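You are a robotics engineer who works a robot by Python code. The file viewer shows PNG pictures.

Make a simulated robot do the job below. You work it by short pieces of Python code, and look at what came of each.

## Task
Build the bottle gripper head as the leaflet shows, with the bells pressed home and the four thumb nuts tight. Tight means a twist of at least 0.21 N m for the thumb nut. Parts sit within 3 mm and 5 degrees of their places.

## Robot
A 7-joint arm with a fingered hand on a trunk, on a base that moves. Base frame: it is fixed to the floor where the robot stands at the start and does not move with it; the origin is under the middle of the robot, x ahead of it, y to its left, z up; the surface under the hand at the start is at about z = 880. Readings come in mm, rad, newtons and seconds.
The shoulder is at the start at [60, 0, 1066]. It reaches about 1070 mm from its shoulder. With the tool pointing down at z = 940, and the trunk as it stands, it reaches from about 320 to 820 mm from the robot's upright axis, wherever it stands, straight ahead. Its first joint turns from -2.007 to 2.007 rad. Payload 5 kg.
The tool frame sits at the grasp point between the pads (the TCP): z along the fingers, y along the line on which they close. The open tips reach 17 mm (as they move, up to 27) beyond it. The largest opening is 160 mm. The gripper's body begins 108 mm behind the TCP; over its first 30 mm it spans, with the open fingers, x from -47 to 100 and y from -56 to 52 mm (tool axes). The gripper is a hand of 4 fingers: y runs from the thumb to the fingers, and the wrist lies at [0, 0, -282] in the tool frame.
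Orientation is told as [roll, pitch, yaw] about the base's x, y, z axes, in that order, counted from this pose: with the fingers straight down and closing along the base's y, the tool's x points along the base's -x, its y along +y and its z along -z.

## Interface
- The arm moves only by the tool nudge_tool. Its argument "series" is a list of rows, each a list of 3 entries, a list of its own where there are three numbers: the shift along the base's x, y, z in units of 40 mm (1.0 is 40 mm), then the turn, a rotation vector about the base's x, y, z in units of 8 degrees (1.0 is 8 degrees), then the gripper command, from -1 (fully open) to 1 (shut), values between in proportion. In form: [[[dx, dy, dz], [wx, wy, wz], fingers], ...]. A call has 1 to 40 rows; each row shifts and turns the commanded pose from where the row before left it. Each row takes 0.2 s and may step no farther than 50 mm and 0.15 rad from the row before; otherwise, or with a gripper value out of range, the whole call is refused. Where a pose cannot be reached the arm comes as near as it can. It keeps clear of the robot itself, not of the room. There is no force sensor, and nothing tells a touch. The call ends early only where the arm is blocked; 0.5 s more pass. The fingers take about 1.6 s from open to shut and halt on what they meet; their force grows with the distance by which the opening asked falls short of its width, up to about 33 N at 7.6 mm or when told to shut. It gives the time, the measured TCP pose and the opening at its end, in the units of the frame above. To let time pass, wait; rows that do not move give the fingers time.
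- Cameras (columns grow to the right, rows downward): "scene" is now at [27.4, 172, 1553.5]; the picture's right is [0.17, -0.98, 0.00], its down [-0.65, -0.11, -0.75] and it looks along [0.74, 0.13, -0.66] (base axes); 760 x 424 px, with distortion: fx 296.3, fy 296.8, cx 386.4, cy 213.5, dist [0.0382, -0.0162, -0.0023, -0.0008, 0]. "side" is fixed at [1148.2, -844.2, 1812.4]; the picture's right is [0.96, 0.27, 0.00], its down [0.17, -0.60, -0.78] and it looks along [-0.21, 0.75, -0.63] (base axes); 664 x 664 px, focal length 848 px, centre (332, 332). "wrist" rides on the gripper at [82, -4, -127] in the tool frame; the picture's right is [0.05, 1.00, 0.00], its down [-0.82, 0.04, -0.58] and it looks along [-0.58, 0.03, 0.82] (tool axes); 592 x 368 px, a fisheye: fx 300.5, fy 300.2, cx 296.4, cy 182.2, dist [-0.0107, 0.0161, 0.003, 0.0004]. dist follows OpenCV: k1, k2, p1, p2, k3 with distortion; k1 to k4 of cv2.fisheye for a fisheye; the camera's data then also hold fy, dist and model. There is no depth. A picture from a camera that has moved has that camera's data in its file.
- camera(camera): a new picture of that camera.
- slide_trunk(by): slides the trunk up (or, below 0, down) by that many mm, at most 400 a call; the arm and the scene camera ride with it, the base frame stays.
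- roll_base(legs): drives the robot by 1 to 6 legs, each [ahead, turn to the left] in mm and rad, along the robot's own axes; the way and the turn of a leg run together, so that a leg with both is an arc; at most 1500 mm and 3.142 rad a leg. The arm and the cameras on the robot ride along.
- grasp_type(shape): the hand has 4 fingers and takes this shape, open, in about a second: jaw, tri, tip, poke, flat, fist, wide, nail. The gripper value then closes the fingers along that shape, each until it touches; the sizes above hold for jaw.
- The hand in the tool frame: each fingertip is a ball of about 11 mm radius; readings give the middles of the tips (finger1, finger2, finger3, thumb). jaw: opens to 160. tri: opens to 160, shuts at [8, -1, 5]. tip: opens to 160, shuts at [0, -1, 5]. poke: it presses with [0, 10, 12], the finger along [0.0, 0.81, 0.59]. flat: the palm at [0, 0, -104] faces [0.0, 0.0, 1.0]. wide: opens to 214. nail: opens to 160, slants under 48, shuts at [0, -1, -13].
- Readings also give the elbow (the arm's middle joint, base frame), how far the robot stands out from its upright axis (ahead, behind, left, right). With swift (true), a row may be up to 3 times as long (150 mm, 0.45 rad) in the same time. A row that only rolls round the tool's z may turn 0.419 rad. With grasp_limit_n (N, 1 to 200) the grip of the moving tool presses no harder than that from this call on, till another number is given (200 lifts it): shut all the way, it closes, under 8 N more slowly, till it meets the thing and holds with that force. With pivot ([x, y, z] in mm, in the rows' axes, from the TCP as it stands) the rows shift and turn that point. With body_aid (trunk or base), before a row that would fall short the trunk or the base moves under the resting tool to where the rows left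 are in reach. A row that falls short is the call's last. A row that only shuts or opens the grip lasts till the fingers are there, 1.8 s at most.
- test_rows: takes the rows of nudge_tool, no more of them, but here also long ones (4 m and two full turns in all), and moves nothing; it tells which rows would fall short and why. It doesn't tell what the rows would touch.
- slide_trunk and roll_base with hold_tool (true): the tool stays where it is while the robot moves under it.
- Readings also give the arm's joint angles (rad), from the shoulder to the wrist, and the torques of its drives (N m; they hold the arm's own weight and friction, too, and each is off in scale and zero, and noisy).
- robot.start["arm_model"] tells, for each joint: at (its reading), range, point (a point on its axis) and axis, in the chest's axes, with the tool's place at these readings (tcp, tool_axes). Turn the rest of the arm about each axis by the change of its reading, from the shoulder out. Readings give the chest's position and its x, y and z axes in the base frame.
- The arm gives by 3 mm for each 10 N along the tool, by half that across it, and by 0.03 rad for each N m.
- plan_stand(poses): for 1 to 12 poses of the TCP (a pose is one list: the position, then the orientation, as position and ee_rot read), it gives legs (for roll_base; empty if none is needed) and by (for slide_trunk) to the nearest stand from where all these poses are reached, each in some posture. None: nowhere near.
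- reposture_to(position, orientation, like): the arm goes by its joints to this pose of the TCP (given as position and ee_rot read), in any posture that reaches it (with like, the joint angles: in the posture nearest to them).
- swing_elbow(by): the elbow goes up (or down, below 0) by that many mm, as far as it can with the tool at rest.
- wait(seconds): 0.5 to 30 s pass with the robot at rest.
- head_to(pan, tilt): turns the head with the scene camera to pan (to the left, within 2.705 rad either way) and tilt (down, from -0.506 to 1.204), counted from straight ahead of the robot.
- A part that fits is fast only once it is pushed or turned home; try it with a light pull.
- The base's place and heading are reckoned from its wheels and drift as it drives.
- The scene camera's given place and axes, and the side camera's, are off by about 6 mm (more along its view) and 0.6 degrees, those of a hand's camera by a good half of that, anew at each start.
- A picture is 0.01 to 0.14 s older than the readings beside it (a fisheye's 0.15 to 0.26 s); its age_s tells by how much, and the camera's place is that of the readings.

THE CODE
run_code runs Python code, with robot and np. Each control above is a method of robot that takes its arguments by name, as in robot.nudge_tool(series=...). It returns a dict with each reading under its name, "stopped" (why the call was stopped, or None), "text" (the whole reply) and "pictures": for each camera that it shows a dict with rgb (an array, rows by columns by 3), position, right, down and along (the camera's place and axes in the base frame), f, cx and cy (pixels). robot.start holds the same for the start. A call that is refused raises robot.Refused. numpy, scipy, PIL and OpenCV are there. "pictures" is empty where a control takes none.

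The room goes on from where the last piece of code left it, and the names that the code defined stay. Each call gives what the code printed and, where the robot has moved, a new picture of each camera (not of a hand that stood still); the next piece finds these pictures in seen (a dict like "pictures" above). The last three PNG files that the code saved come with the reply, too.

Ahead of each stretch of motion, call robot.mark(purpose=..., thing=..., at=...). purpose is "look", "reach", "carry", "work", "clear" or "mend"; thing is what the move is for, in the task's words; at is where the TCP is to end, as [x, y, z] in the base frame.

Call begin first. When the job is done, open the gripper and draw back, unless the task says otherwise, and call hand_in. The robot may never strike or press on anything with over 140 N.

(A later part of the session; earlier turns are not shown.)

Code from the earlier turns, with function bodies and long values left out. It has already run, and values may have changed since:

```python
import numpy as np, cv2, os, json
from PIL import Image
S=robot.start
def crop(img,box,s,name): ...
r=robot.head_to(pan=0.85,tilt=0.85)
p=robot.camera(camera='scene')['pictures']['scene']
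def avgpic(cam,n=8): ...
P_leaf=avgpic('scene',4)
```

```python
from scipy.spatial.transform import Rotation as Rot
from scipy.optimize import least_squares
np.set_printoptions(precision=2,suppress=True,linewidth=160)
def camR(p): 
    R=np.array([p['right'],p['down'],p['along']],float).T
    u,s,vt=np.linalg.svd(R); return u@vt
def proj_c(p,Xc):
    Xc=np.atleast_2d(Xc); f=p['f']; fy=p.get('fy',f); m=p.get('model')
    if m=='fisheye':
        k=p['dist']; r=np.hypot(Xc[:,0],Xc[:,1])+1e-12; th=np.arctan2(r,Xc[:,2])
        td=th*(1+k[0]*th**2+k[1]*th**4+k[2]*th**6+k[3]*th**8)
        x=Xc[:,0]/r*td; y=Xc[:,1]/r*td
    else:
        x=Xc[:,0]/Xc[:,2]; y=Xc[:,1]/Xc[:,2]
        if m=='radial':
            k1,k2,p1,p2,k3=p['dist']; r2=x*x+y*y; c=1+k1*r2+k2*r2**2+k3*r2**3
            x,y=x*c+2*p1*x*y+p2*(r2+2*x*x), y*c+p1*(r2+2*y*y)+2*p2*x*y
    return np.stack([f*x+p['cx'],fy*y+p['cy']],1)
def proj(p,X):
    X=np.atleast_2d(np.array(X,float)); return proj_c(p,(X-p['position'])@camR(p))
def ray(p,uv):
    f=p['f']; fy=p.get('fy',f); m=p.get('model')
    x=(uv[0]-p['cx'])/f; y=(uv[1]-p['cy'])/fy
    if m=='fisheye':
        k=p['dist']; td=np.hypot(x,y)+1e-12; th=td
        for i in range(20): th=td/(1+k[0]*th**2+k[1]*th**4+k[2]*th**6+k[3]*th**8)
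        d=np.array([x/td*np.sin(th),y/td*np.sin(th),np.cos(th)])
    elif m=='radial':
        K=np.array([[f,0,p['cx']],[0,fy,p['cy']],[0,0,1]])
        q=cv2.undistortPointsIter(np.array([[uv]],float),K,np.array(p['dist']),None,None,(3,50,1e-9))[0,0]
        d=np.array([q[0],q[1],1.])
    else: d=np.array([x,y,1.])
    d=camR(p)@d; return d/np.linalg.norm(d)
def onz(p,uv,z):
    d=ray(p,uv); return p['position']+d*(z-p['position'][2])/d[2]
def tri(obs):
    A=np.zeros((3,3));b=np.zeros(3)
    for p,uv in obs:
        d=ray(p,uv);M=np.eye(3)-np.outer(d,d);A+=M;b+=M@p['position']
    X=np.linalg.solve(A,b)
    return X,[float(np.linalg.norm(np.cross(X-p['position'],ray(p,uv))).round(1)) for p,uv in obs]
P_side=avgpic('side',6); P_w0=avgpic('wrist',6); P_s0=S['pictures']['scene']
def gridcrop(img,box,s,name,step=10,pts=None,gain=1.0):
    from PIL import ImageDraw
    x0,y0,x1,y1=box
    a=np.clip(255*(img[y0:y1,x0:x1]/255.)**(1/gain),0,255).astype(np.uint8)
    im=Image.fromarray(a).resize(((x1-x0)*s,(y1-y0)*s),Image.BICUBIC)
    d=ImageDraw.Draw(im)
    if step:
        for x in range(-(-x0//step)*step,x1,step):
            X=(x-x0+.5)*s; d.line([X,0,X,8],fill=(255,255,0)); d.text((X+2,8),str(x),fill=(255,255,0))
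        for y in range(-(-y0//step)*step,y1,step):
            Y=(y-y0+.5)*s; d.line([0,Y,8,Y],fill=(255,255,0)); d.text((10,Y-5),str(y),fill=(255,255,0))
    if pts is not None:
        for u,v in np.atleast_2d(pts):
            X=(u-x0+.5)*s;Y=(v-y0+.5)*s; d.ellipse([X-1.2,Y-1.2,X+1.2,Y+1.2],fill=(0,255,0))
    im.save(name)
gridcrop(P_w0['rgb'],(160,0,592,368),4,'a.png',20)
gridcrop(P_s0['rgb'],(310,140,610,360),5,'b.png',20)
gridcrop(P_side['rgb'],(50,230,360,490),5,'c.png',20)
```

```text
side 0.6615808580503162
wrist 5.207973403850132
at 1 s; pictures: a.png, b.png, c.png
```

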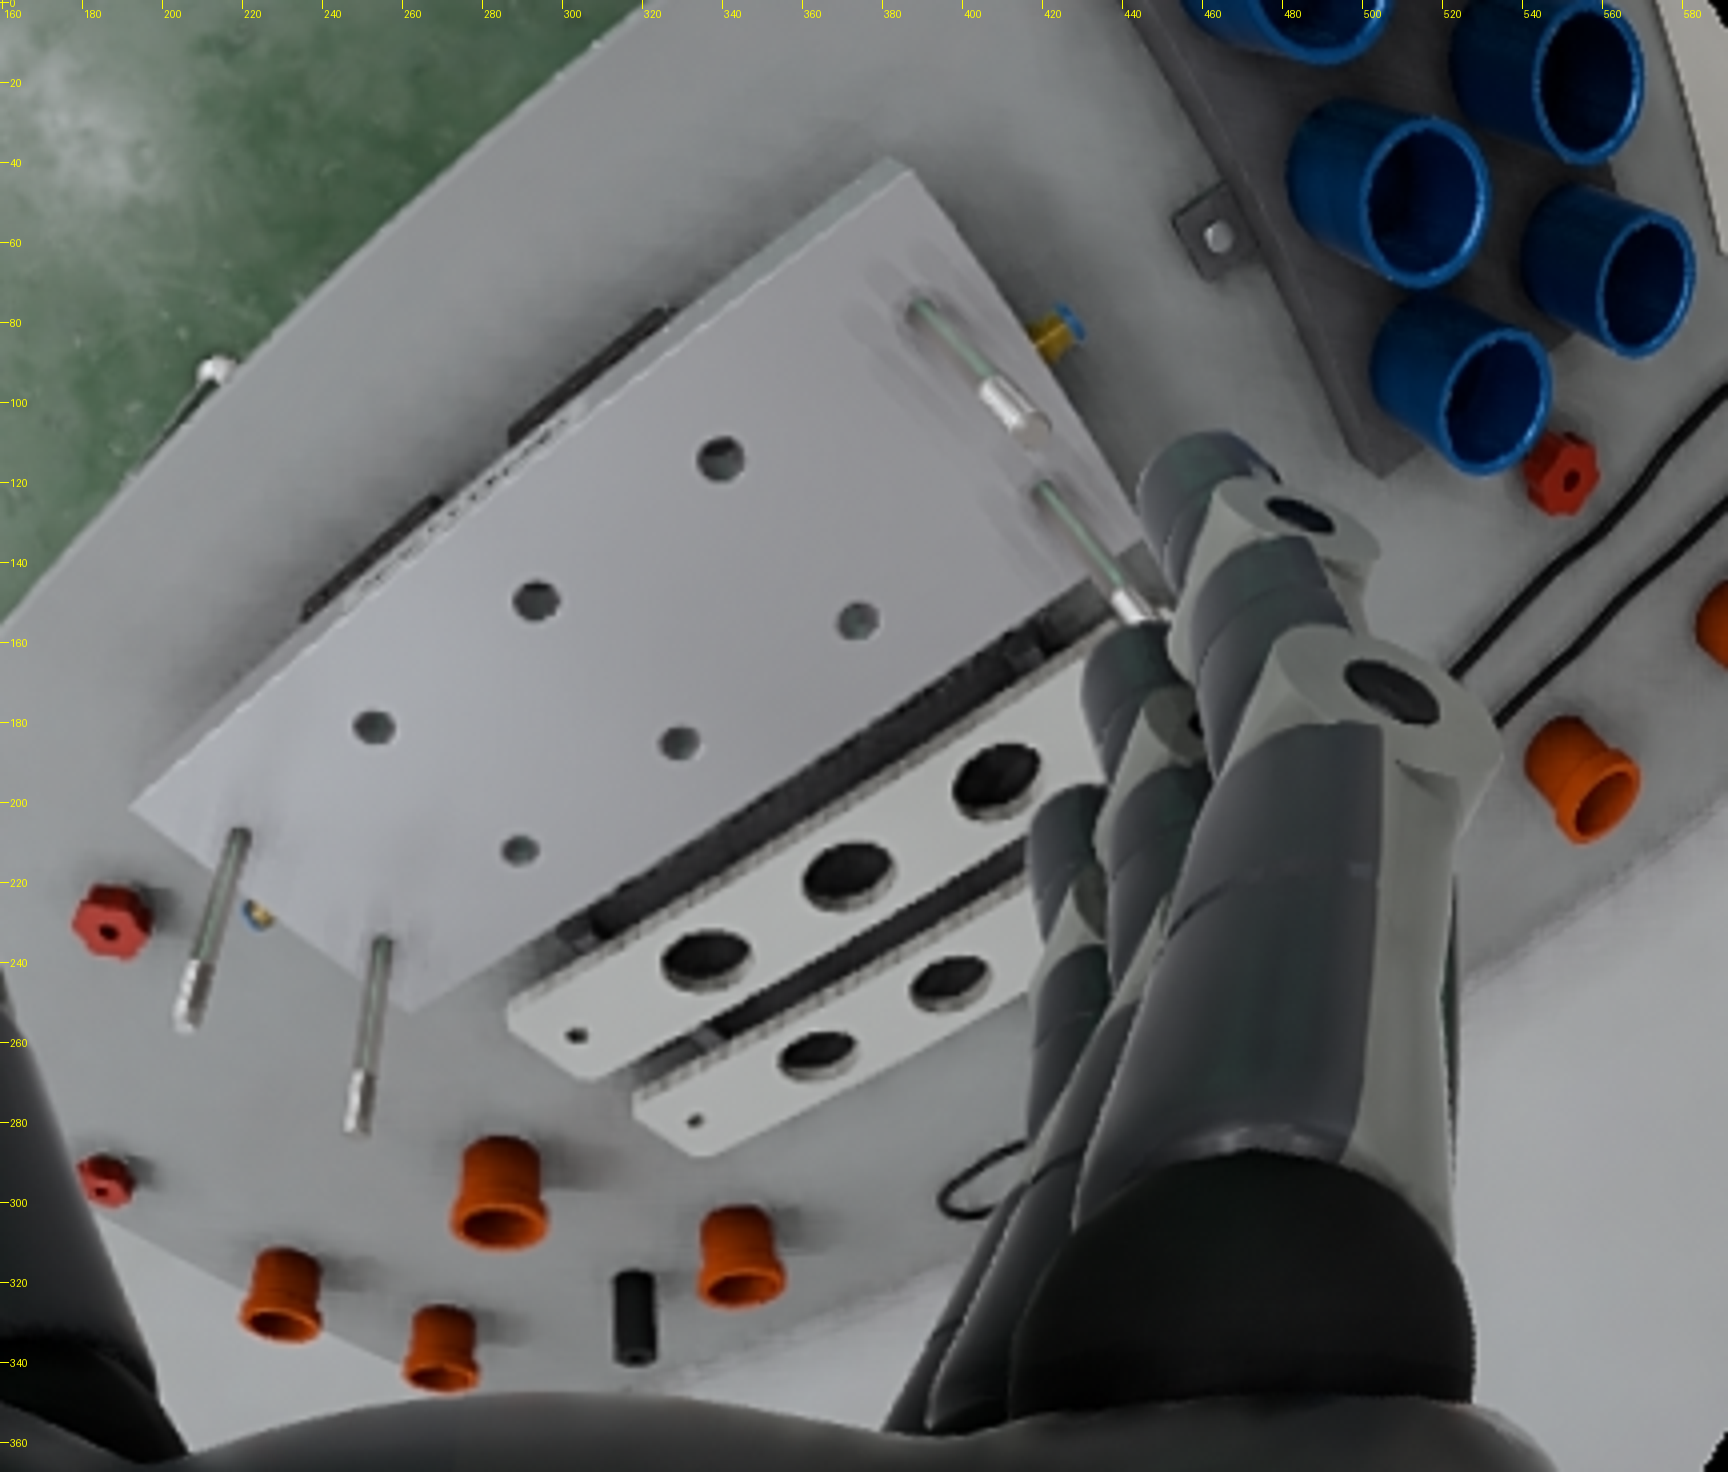

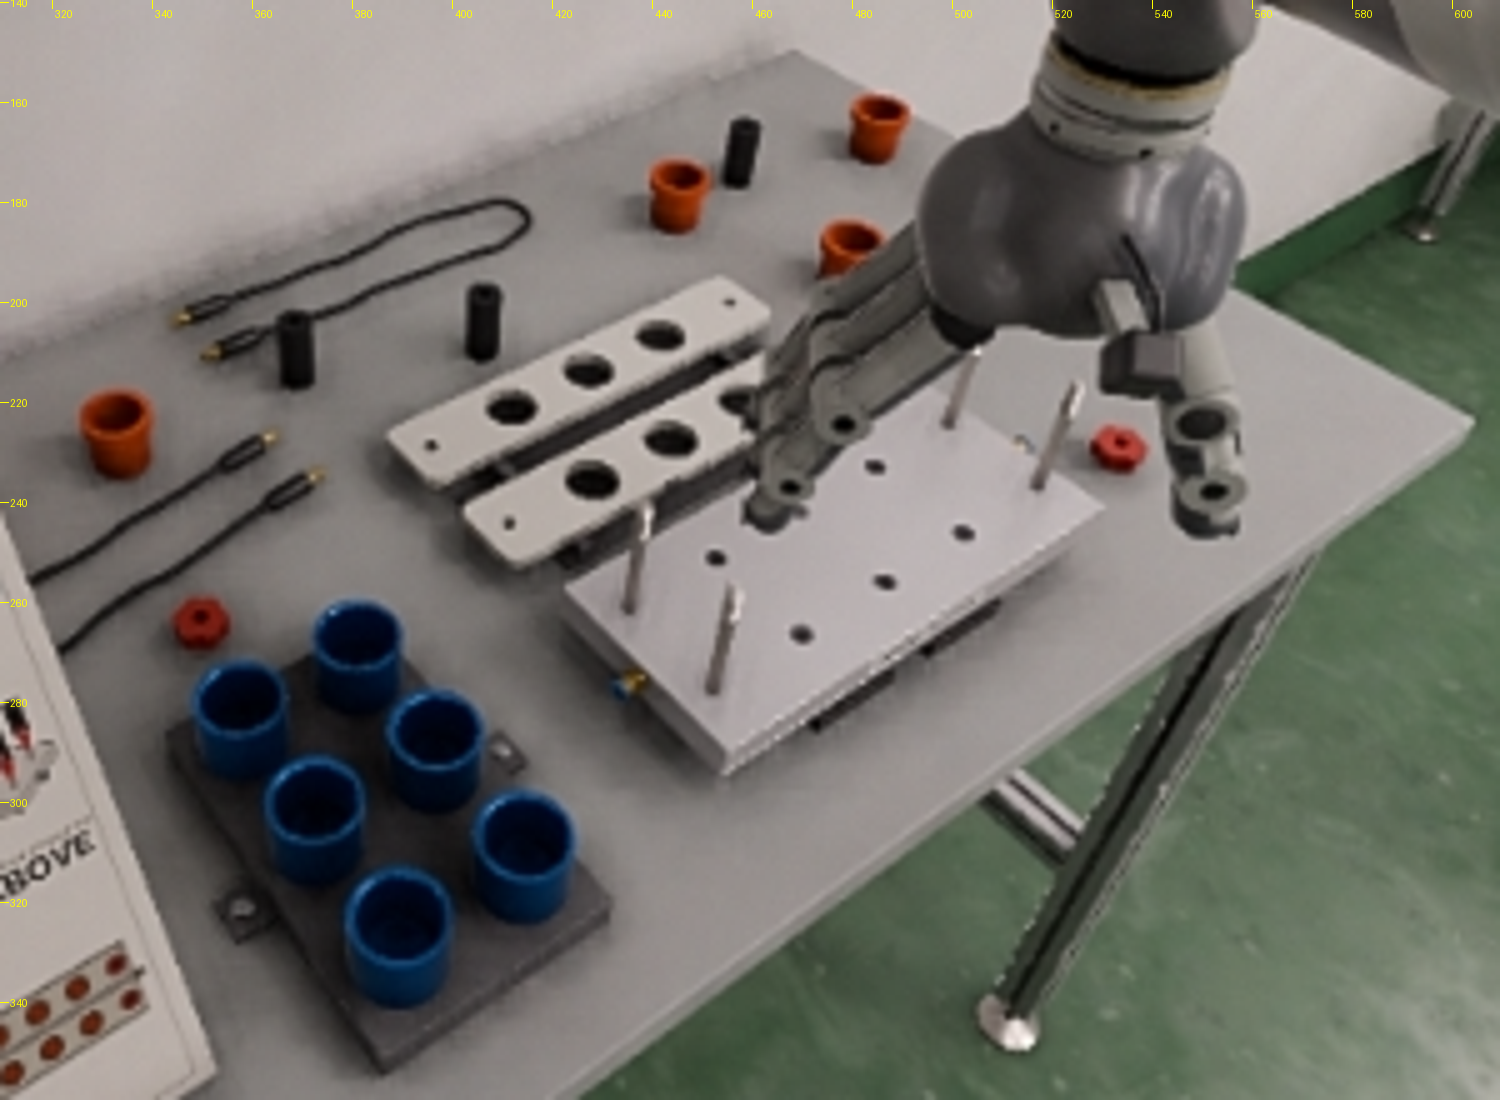

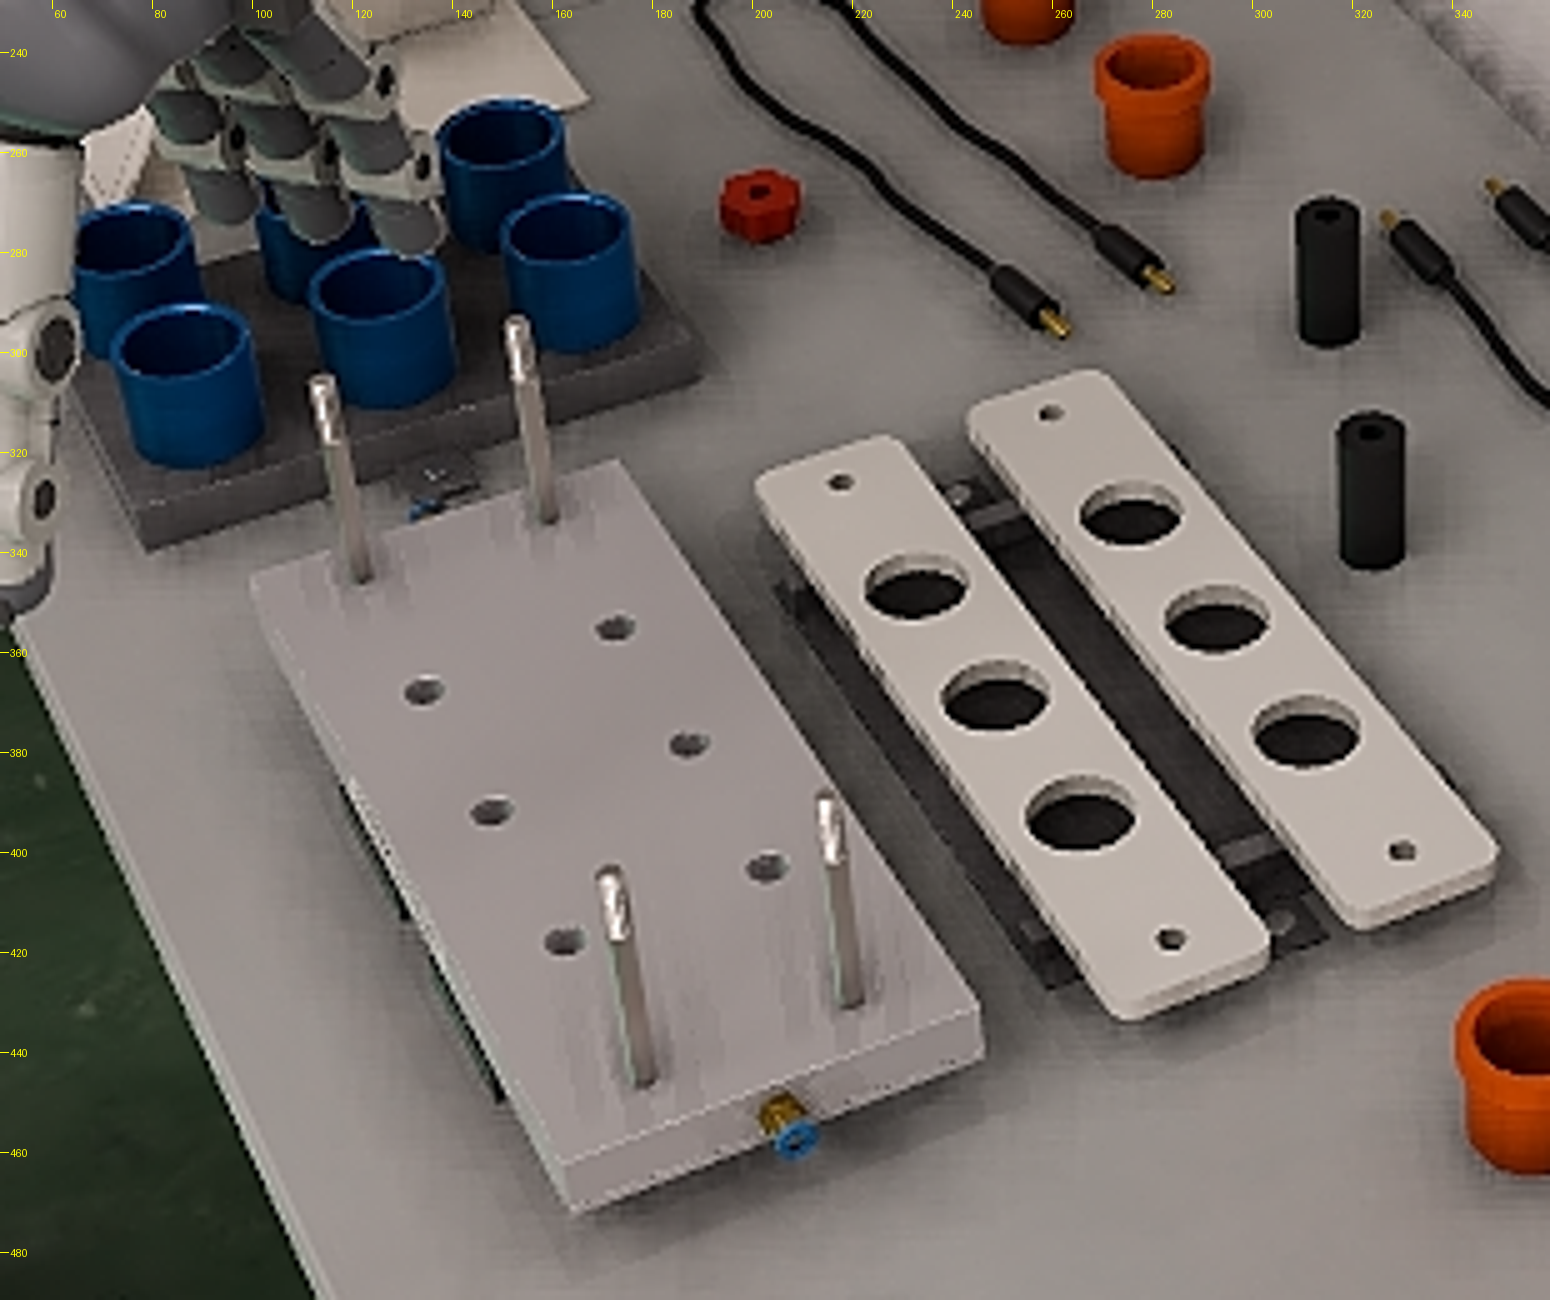

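```python
def cv(d,s,x0,y0): return {k:(v[0]/s+x0-.5,v[1]/s+y0-.5) for k,v in d.items()}
Ow=cv(dict(F1=(721,459),F2=(536,601),F3=(374,727),B1=(858,621),B2=(679,743),B3=(520,850),sFL=(1032,428),sFR=(187,1022),sBR=(357,1128),cFL=(912,172),cFR=(131,806),cBR=(411,1012),
 a_R=(577,1035),a3=(706,960),a2=(849,877),a1=(997,781),b_R=(695,1121),b3=(818,1056),b2=(950,983),R2=(1425,201),R3=(1497,402),L2=(1589,85),L3=(1648,283),
 oa=(499,1222),ob=(741,1284),oc=(281,1322),od=(441,1375),oe=(1606,802),na=(109,932),nb=(101,1191),nc=(1571,480),s3=(635,1357)),4,160,0)
Os0=cv(dict(F1=(802,634),F2=(885,582),F3=(964,533),B1=(716,558),B3=(875,467),sFL=(735,588),sBL=(647,508),sFR=(1076,386),cFL=(724,752),cBL=(567,589),cFR=(1104,510),
 a_L=(509,523),a1=(592,481),a2=(671,439),b_L=(431,445),b1=(511,408),b2=(589,371),b3=(660,336),b_R=(729,302),R1=(524,838),R2=(435,733),R3=(358,638),L1=(398,920),L2=(315,803),L3=(240,701),
 oe=(116,413),ob=(680,176),od=(880,109),oa=(852,238),s1=(295,319),s2=(485,293),s3=(745,124),na=(1121,442),nc=(200,617)),5,310,140)
Osd=cv(dict(F1=(424,691),F2=(491,811),F3=(565,941),B1=(615,628),B2=(689,744),B3=(767,867),sFL=(321,381),sBL=(517,321),sFR=(609,872),sBR=(826,795),cFL=(250,578),cBL=(618,461),cFR=(563,1163),cBR=(977,1003),
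 a_L=(841,482),a1=(917,587),a2=(995,695),a3=(1080,813),a_R=(1171,938),b_L=(1051,412),b1=(1131,513),b2=(1217,619),b3=(1306,731),b_R=(1402,850),R1=(182,346),R2=(377,289),R3=(566,234),L1=(129,240),L3=(501,135),
 s1=(1327,214),s2=(1371,432),nc=(760,192),oe=(1152,63)),5,50,230)
Osd.update(cv(dict(oa=(950,827),ob=(1121,685),oc=(1160,1069),od=(1319,950),na=(525,1041),nb=(916,1221),s3=(1233,756),of=(645,174),nd=(585,99),s4=(362,66)),3,40,160))
Olf=cv(dict(F1=(896,769),F2=(1063,780),F3=(1230,791),B1=(818,622),B3=(1132,643),sFL=(853,675),sBL=(777,518),cBL=(586,547),cFL=(712,833),a_L=(546,442),a1=(682,453),a2=(821,460),a3=(961,468),b_L=(489,316),b1=(617,324),b2=(747,330),b3=(877,336),b_R=(1009,343),
 R1=(405,766),R2=(353,606),R3=(309,466),L1=(226,753),L2=(186,594),L3=(153,456),oe=(149,119),ob=(1023,164),oa=(1267,356),s1=(394,111),s2=(656,181),s3=(1173,139),nc=(143,353)),5,480,170)
views=[(P_w0,Ow,'wrist'),(P_s0,Os0,'scene'),(P_side,Osd,'side'),(P_leaf,Olf,'scene')]
def corr(p,c):
    q=dict(p);R=camR(p); q['position']=p['position']+R@c[:3]; R2=R@Rot.from_rotvec(c[3:6]).as_matrix()
    q['right'],q['down'],q['along']=R2.T; return q
names=[k for k in Osd if sum(k in v[1] for v in views)>=2]+['L2']
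X0={k:tri([(v[0],v[1][k]) for v in views if k in v[1]]) for k in names}
ci={'wrist':0,'scene':1,'side':2}
sig=np.array([[2,2,3,.004,.004,.004],[4,4,6,.007,.007,.007],[4,4,6,.007,.007,.007]])
def res(x):
    C=x[:18].reshape(3,6)*sig;X=x[18:].reshape(-1,3);r=[x[:18]]
    for p,O,c in views:
        q=corr(p,C[ci[c]]);ks=[i for i,k in enumerate(names) if k in O]
        r.append(((proj(q,X[ks])-np.array([O[names[i]] for i in ks]))/.35).ravel())
    return np.concatenate(r)
so=least_squares(res,np.r_[np.zeros(18),np.array([X0[k][0] for k in names]).ravel()],loss='soft_l1')
CC=so.x[:18].reshape(3,6)*sig; XX=dict(zip(names,so.x[18:].reshape(-1,3)))
print(so.x[:18].reshape(3,6), np.std(so.fun[18:])*.35)
for k in names: print(k,XX[k],X0[k][0],X0[k][1])
```

```text
[[-0.22 -0.29 -1.69 -3.82  0.02 -0.29]
 [ 0.22 -1.56  2.08  1.05 -0.77 -0.18]
 [ 0.21  1.39  0.09  0.86  0.03 -0.96]] 0.199569564036425
F1 [578.56  46.61 927.99] [572.34  39.6  927.52] [6.8, 8.6, 7.6, 10.6]
F2 [623.6    0.96 928.4 ] [616.8   -6.02 927.9 ] [7.6, 8.5, 7.5, 11.1]
F3 [669.   -44.99 928.28] [661.87 -52.05 927.6 ] [8.6, 8.2, 7.8, 11.8]
B1 [624.2   91.82 928.56] [618.13  84.43 927.77] [5.7, 8.0, 7.2, 10.0]
B2 [669.49  45.68 928.69] [666.46  46.03 925.59] [0.8, 0.8]
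B3 [714.4    0.3  928.91] [707.32  -7.   927.81] [7.4, 7.7, 8.0, 11.4]
sFL [ 532.72   92.87 1006.96] [ 527.57   85.85 1006.54] [5.7, 8.3, 7.6, 9.9]
sBL [ 579.04  137.51 1009.08] [ 574.12  128.76 1006.2 ] [8.5, 9.3, 8.2]
sFR [ 713.09  -89.9  1008.35] [ 706.69  -91.89 1004.11] [4.4, 9.4, 5.1]
sBR [ 758.33  -45.03 1008.49] [ 754.5   -43.21 1004.03] [1.5, 1.5]
cFL [498.01  84.8  926.28] [492.21  78.42 924.86] [7.4, 9.1, 6.7, 11.4]
cBL [588.3  173.39 927.6 ] [583.11 164.22 924.39] [7.7, 9.2, 7.7]
cFR [ 705.33 -126.32  927.7 ] [ 698.06 -128.75  922.63] [5.4, 11.1, 5.8]
cBR [795.51 -36.53 929.52] [791.5  -35.14 924.23] [0.9, 0.9]
a_L [652.91 210.17 905.42] [648.33 201.29 901.66] [7.9, 7.9, 8.1]
a1 [698.04 164.13 904.37] [692.03 156.24 902.36] [4.3, 7.7, 8.0, 9.7]
a2 [742.69 118.59 905.8 ] [736.18 110.5  903.86] [5.8, 7.3, 7.9, 10.1]
a3 [787.73  72.73 905.68] [782.44  64.47 906.13] [7.8, 6.3, 10.2]
a_R [833.02  26.96 906.37] [829.39  27.99 900.21] [1.3, 1.3]
b_L [709.51 266.38 906.45] [705.72 257.43 902.  ] [7.4, 7.7, 7.8]
b1 [754.58 220.47 905.84] [750.46 210.94 901.73] [8.2, 8.1, 8.4]
b2 [800.02 174.51 905.98] [793.94 166.09 903.08] [5.5, 7.3, 8.2, 10.1]
b3 [844.92 128.79 906.45] [838.53 120.61 903.37] [6.2, 7.2, 7.9, 10.7]
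b_R [890.    82.87 907.29] [883.36  74.66 904.02] [7.2, 6.9, 7.9, 11.3]
R1 [424.21 178.31 939.  ] [417.54 170.82 936.  ] [7.4, 9.7, 9.3]
R2 [473.7  227.63 939.42] [469.26 221.15 936.71] [5.9, 8.8, 7.1, 10.1]
R3 [523.74 276.77 940.72] [519.72 269.89 937.43] [5.2, 8.2, 6.6, 8.8]
L1 [374.79 228.79 939.76] [368.04 222.   935.89] [7.9, 10.9, 10.1]
L3 [473.97 327.1  940.75] [470.39 321.26 936.96] [4.7, 8.2, 7.2, 8.9]
s1 [780.47 369.69 936.55] [778.3  361.32 931.32] [6.6, 6.2, 6.4]
s2 [831.96 249.15 936.42] [828.98 239.51 932.5 ] [8.0, 6.7, 7.2]
nc [554.59 372.87 900.99] [550.93 366.77 896.91] [3.1, 8.6, 6.3, 8.3]
oe [681.96 462.4  926.79] [679.17 455.57 921.54] [2.2, 6.7, 6.3, 7.1]
oa [952.53  -0.01 925.81] [945.67  -8.4  922.55] [8.9, 4.9, 9.0, 12.3]
ob [1011.91  123.43  926.6 ] [1006.1   114.63  922.17] [8.5, 4.8, 7.9, 11.4]
oc [1078.01 -117.7   927.09] [1074.49 -115.6   916.64] [2.5, 2.5]
od [1135.36  -30.54  928.2 ] [1130.59  -34.37  918.93] [4.9, 8.5, 6.6]
na [ 794.86 -159.39  900.68] [ 787.74 -162.31  895.41] [5.4, 10.5, 5.4]
nb [ 991.78 -206.68  903.33] [ 987.22 -204.31  894.2 ] [1.2, 1.2]
s3 [1077.13   76.15  937.43] [1071.56   67.47  932.9 ] [8.8, 4.7, 7.2, 11.5]
L2 [425.44 278.07 939.19] [419.17 270.19 935.64] [8.9, 7.7, 7.9]
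at 1 s; pictures: none, as the robot has not moved
```

```python
Qw=corr(P_w0,CC[0]);Qs0=corr(P_s0,CC[1]);Qsd=corr(P_side,CC[2]);Qlf=corr(P_leaf,CC[1])
XX['of']=onz(Qsd,Osd['of'],926.5);XX['nd']=onz(Qsd,Osd['nd'],901);XX['s4']=onz(Qsd,Osd['s4'],936.5)
d=(XX['F3']-XX['F1']+XX['B3']-XX['B1']);ang=np.arctan2(d[1],d[0]);print('plate angle',np.degrees(ang))
U=np.array([np.cos(ang),np.sin(ang),0]);V=np.array([-np.sin(ang),np.cos(ang),0])
uv=lambda X:np.array([X@U,X@V,X[2]])
for k in XX: print(k,uv(XX[k]).round(0),end='; ')
print()
for nm,p,q,z in [('edge',Qsd,(50,355),884),('edge',Qsd,(200,655),884),('corner back',Qsd,(598,492),884),('corner front',Qs0,(604.3,224),884),('foot',Qs0,(511.5,344),0),('footL',Qlf,(208,392),0),('seam front',Qlf,(440,365),884),('seam back',Qlf,(433,171),884),('base rim',Qsd,(82,570),250)]:
    print(nm,onz(p,q,z),uv(onz(p,q,z)))
print('leaflet TR',uv(tri([(Qlf,(492.8,188.2)),(Qs0,(305,230.2)),(Qsd,(128,135))])[0]),tri([(Qlf,(492.8,188.2)),(Qs0,(305,230.2)),(Qsd,(128,135))])[1])
print('leaflet TL',uv(tri([(Qlf,(275.5,178.7)),(Qs0,(7,354.5)),(Qsd,(63,57))])[0]),tri([(Qlf,(275.5,178.7)),(Qs0,(7,354.5)),(Qsd,(63,57))])[1])
print('leaflet BR',uv(tri([(Qlf,(473.5,321)),(Qs0,(353,354))])[0]))
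print('panel TR',uv(tri([(Qlf,(417,115)),(Qsd,(223,75))])[0]),'panel BR',uv(onz(Qsd,(229,192),884)))
def topdown(p,z,u0,u1,v0,v1,s=1.0):
    uu,vv=np.meshgrid(np.arange(u0,u1,1/s),np.arange(v1,v0,-1/s))
    X=uu[...,None]*U+vv[...,None]*V+np.array([0,0,z])
    q=proj(p,X.reshape(-1,3)).reshape(uu.shape+(2,)).astype(np.float32)
    return cv2.remap(p['rgb'],q[...,0],q[...,1],cv2.INTER_CUBIC)
Image.fromarray(topdown(Qsd,884,-500,1000,200,1000)).save('a.png')
gridcrop(P_side['rgb'],(60,0,330,260),5,'b.png',20,gain=1.3)
gridcrop(P_side['rgb'],(0,400,664,664),2,'c.png',50,gain=1.5)
```

```text
plate angle -45.391868070958985
F1 [373. 445. 928.]; F2 [437. 445. 928.]; F3 [502. 445. 928.]; B1 [373. 509. 929.]; B2 [438. 509. 929.]; B3 [501. 509. 929.]; sFL [ 308.  444. 1007.]; sBL [ 309.  509. 1009.]; sFR [ 565.  445. 1008.]; sBR [ 565.  508. 1008.]; cFL [289. 414. 926.]; cBL [290. 541. 928.]; cFR [585. 413. 928.]; cBR [585. 541. 930.]; a_L [309. 612. 905.]; a1 [373. 612. 904.]; a2 [437. 612. 906.]; a3 [501. 612. 906.]; a_R [566. 612. 906.]; b_L [309. 692. 906.]; b1 [373. 692. 906.]; b2 [438. 692. 906.]; b3 [502. 692. 906.]; b_R [566. 692. 907.]; R1 [171. 427. 939.]; R2 [171. 497. 939.]; R3 [171. 567. 941.]; L1 [100. 427. 940.]; L3 [100. 567. 941.]; s1 [285. 815. 937.]; s2 [407. 767. 936.]; nc [124. 657. 901.]; oe [150. 810. 927.]; oa [669. 678. 926.]; ob [623. 807. 927.]; oc [841. 685. 927.]; od [819. 787. 928.]; na [672. 454. 901.]; nb [844. 561. 903.]; s3 [702. 820. 937.]; L2 [101. 498. 939.]; of [ 43. 806. 926.]; nd [-113.  829.  901.]; s4 [-172.  686.  936.]; 
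edge [398.81  81.78 884.  ] [221.84 341.36 884.  ]
edge [ 856.   -360.68  884.  ] [857.9  356.12 884.  ]
corner back [1301.12   27.33  884.  ] [894.26 945.49 884.  ]
corner front [ 872.38 -394.73  884.  ] [893.65 343.87 884.  ]
foot [ 890.1  -338.96    0.  ] [866.39 395.65   0.  ]
footL [-402.49  984.13    0.  ] [-983.28  404.56    0.  ]
seam front [197.82 288.58 884.  ] [-66.53 343.49 884.  ]
seam back [630.85 710.26 884.  ] [-62.63 947.9  884.  ]
base rim [329.2   89.71 250.  ] [167.31 297.37 250.  ]
leaflet TR [  10.39  587.99 1144.29] [2.5, 1.1, 3.6]
leaflet TL [-409.79  583.74 1146.6 ] [1.5, 0.9, 2.4]
leaflet BR [  8.97 434.45 894.73]
panel TR [-135.94  832.08 1153.9 ] panel BR [-149.42  830.6   884.  ]
at 1 s; pictures: a.png, b.png, c.png
```

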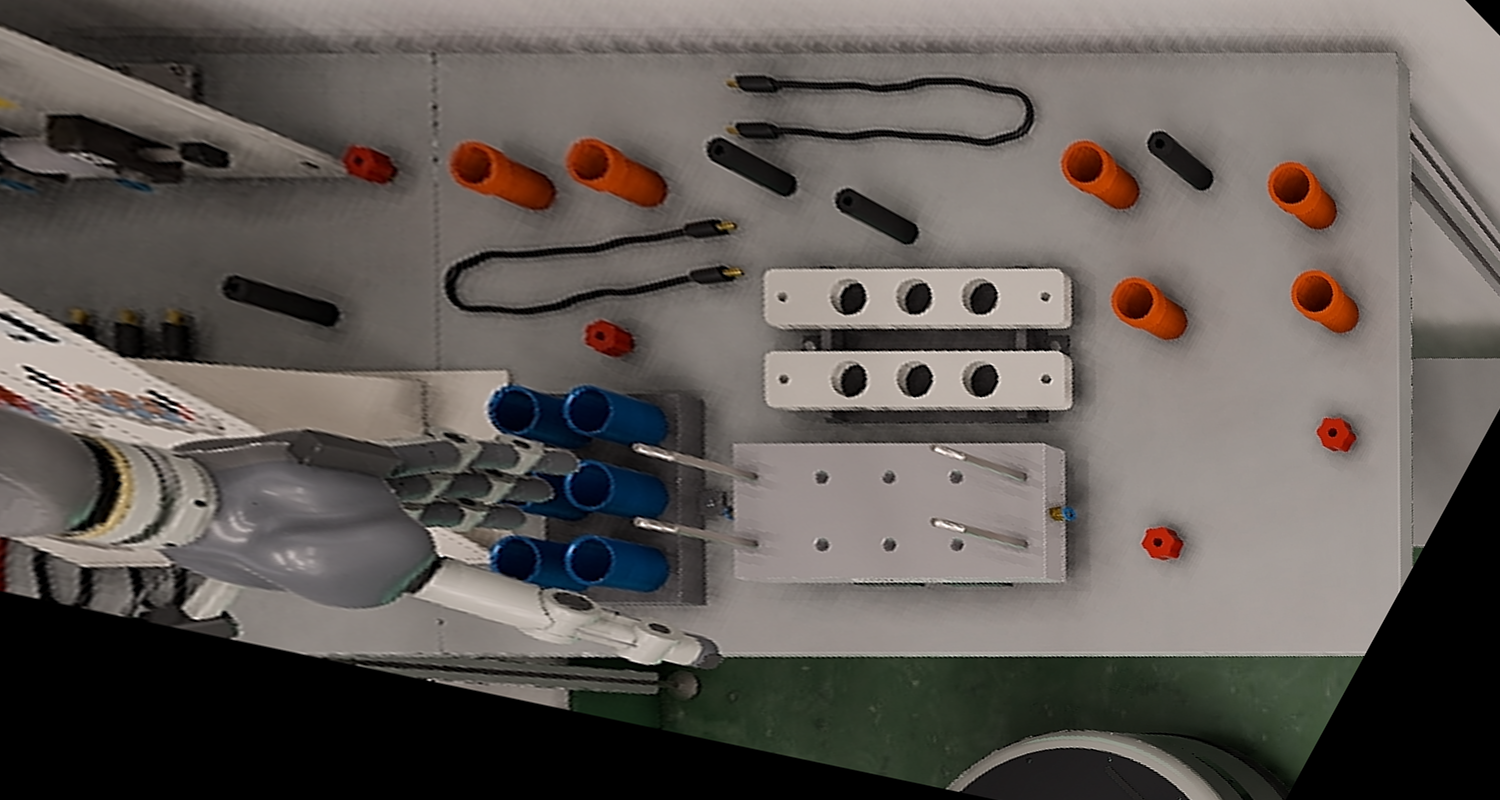

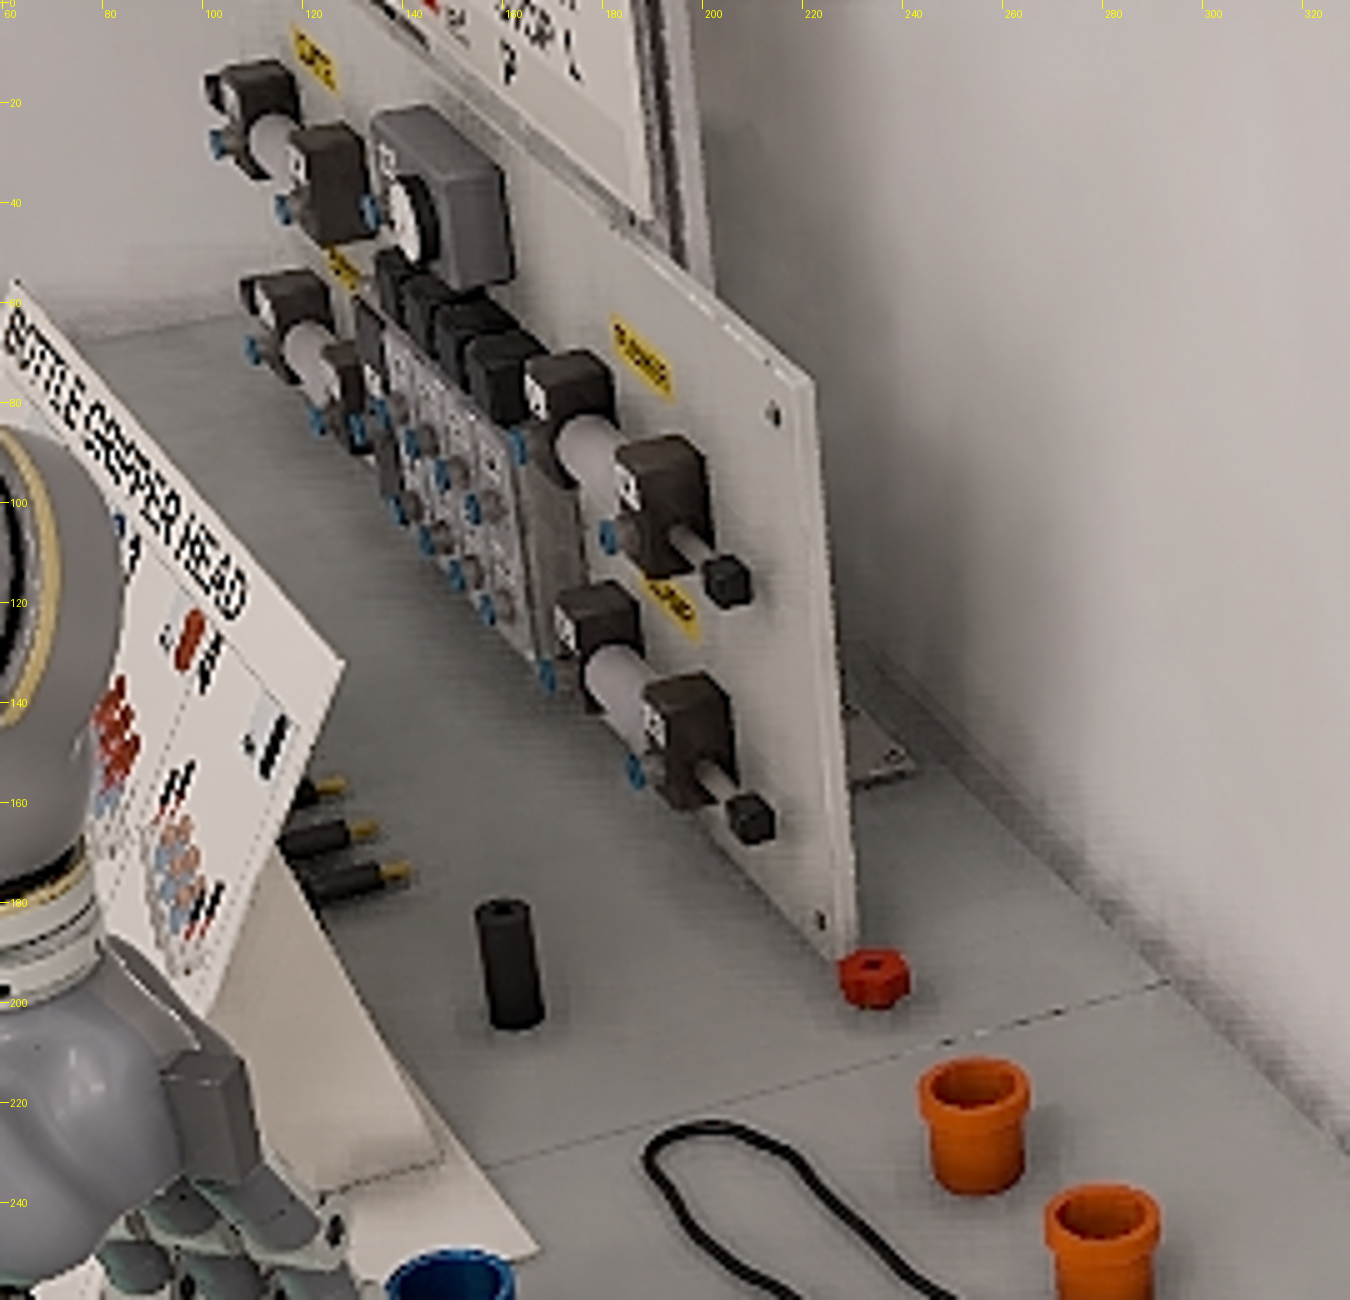

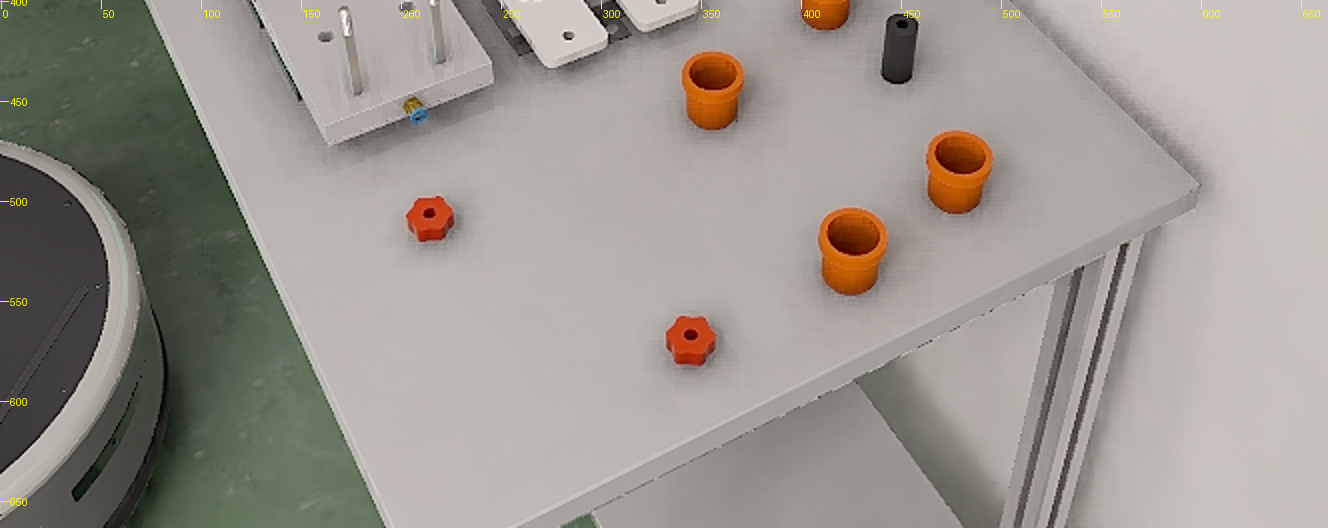

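```python
R0=np.array([[-1,0,0],[0,1,0],[0,0,-1.]])
def Rof(rpy): return Rot.from_euler('xyz',rpy).as_matrix()@R0
def rpyof(R): return Rot.from_matrix(R@R0.T).as_euler('xyz')
def W(u,v,z): return u*U+v*V+np.array([0,0,z])
p0=np.array(S['position'])
def tst(P,yaw=0):
    row=[list((np.array(P)-p0)/40),[0,0,np.degrees(yaw)/8],-1]
    r=robot.test_rows(series=[row]); return r['text']
for P in [(330,0,950),(300,0,950),(270,0,950),(240,0,950),(300,0,1050),(270,0,1050),(240,0,1050),(820,0,900),(840,0,900),(540,480,900),(580,520,900)]:
    print(P,tst(P))
ps=[list(W(*a))+[0,0,0.78] for a in [(-172,686,920),(-100,829,895),(819,787,920),(841,685,920),(844,561,895),(702,820,920),(437,445,960),(309,445,1040),(171,427,930)]]
print(robot.plan_stand(poses=ps)['text'])
for z in [150,200,250,300,350]:
    pts=np.array([onz(Qsd,q,z)[:2] for q in [(0,470),(40,488),(62,515),(69,545),(65,575),(48,605),(20,632)]])
    A=np.c_[2*pts,np.ones(len(pts))];c=np.linalg.lstsq(A,(pts**2).sum(1),rcond=None)[0];print(z,c[:2],np.sqrt(c[2]+c[0]**2+c[1]**2))
for z in [100,200,300,400,600]: print(z,uv(onz(Qsd,(427,590),z)),uv(onz(Qsd,(480,662),z)),uv(onz(Qsd,(295,655),z)))
```

```text
(330, 0, 950) every row is in reach
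fingertips at the last pose, as now bent (base frame): [[300.0, 89.0, 943.0], [330.0, 89.0, 943.0], [360.0, 89.0, 943.0], [330.0, -93.0, 946.0]]
(300, 0, 950) would fall short: row 1 (row 1: joint 4 at its end (1 is at the shoulder); short by 7.0 mm and 0.0 rad; the last pose is in reach with the trunk moved by -50.0 mm; with body_aid the robot looks for a place from which the rows are in reach)
fingertips at the last pose, as now bent (base frame): [[270.0, 89.0, 943.0], [300.0, 89.0, 943.0], [330.0, 89.0, 943.0], [300.0, -93.0, 946.0]]
(270, 0, 950) would fall short: row 1 (row 1: joint 4 at its end (1 is at the shoulder); short by 31.0 mm and 0.0 rad; the last pose is in reach with the trunk moved by -50.0 mm; with body_aid the robot looks for a place from which the rows are in reach)
fingertips at the last pose, as now bent (base frame): [[240.0, 89.0, 943.0], [270.0, 89.0, 943.0], [300.0, 89.0, 943.0], [270.0, -93.0, 946.0]]
(240, 0, 950) would fall short: row 1 (row 1: joint 4 at its end (1 is at the shoulder); short by 56.0 mm and 0.0 rad; the last pose is in reach with the trunk moved by -100.0 mm; with body_aid the robot looks for a place from which the rows are in reach)
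fingertips at the last pose, as now bent (base frame): [[210.0, 89.0, 943.0], [240.0, 89.0, 943.0], [270.0, 89.0, 943.0], [240.0, -93.0, 946.0]]
(300, 0, 1050) every row is in reach
fingertips at the last pose, as now bent (base frame): [[270.0, 89.0, 1043.0], [300.0, 89.0, 1043.0], [330.0, 89.0, 1043.0], [300.0, -93.0, 1046.0]]
(270, 0, 1050) every row is in reach
fingertips at the last pose, as now bent (base frame): [[240.0, 89.0, 1043.0], [270.0, 89.0, 1043.0], [300.0, 89.0, 1043.0], [270.0, -93.0, 1046.0]]
(240, 0, 1050) every row is in reach
fingertips at the last pose, as now bent (base frame): [[210.0, 89.0, 1043.0], [240.0, 89.0, 1043.0], [270.0, 89.0, 1043.0], [240.0, -93.0, 1046.0]]
(820, 0, 900) every row is in reach
fingertips at the last pose, as now bent (base frame): [[790.0, 89.0, 893.0], [820.0, 89.0, 893.0], [850.0, 89.0, 893.0], [820.0, -93.0, 896.0]]
(840, 0, 900) would fall short: row 1 (row 1: the arm is stretched; short by 7.0 mm and 0.0 rad; the last pose is in reach with the trunk moved by 50.0 mm; with body_aid the robot looks for a place from which the rows are in reach)
fingertips at the last pose, as now bent (base frame): [[810.0, 89.0, 893.0], [840.0, 89.0, 893.0], [870.0, 89.0, 893.0], [840.0, -93.0, 896.0]]
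(540, 480, 900) every row is in reach
fingertips at the last pose, as now bent (base frame): [[510.0, 569.0, 893.0], [540.0, 569.0, 893.0], [570.0, 569.0, 893.0], [540.0, 387.0, 896.0]]
(580, 520, 900) every row is in reach
fingertips at the last pose, as now bent (base frame): [[550.0, 609.0, 893.0], [580.0, 609.0, 893.0], [610.0, 609.0, 893.0], [580.0, 427.0, 896.0]]
legs: None
by: None
150 [-55.61  64.69] 302.2827059923356
200 [-19.26  37.19] 293.16527916472074
250 [17.1  9.7] 284.04785233710663
300 [ 53.46 -17.8 ] 274.93042550949673
350 [ 89.82 -45.29] 265.8129986819017
100 [489.74 996.81 100.  ] [696.9  996.02 100.  ] [488.77 650.56 100.  ]
200 [543.65 951.55 200.  ] [738.68 950.8  200.  ] [542.74 625.57 200.  ]
300 [597.56 906.28 300.  ] [780.46 905.58 300.  ] [596.71 600.58 300.  ]
400 [651.47 861.02 400.  ] [822.24 860.37 400.  ] [650.68 575.6  400.  ]
600 [759.3  770.49 600.  ] [905.8  769.93 600.  ] [758.62 525.62 600.  ]
at 1 s; pictures: scene, wrist, side
```

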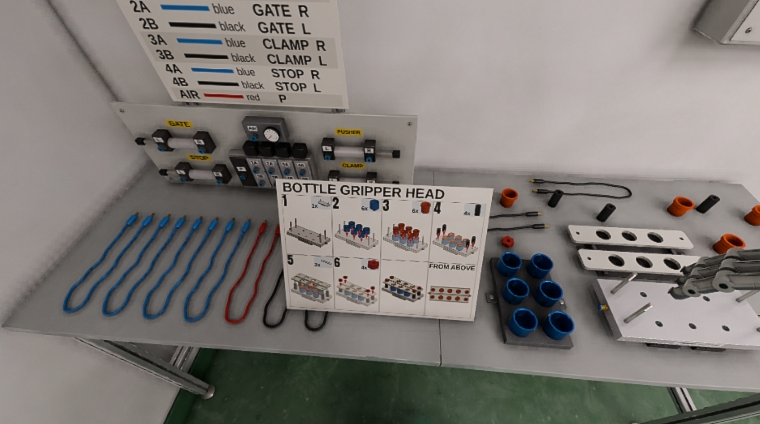

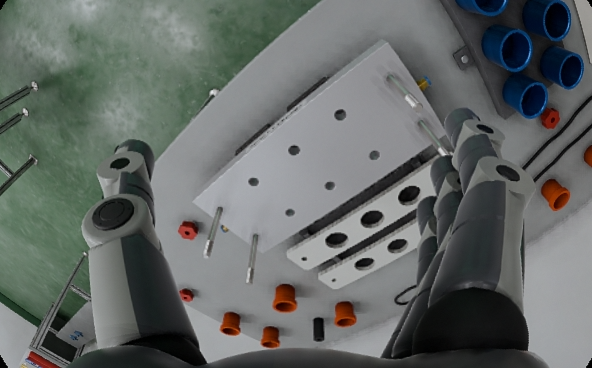

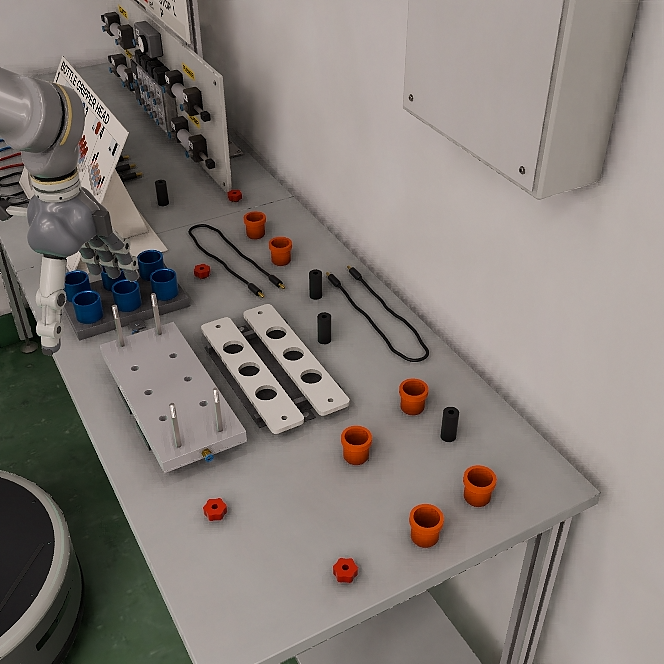

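```python
robot.mark(purpose="look", thing="room between trunk and bench", at=[544.9,1.3,1083.3])
r=robot.head_to(pan=-0.5,tilt=1.2)
P_dn=avgpic('scene',3)
print({a:b for a,b in P_dn.items() if a!='rgb'})
gridcrop(P_dn['rgb'],(0,0,760,424),2,'a.png',50,gain=1.4)
```

```text
scene 0.5446614747506637
{'position': array([  -9. ,  128.9, 1517.5]), 'right': array([-0.48, -0.88,  0.  ]), 'down': array([-0.82,  0.45, -0.36]), 'along': array([ 0.32, -0.17, -0.93]), 'f': 296.3, 'cx': 386.4, 'cy': 213.5, 'fy': 296.8, 'dist': array([ 0.04, -0.02, -0.  , -0.  ,  0.  ]), 'model': 'radial', 'age_s': 0.049}
at 3 s; pictures: scene, wrist, side, a.png
```

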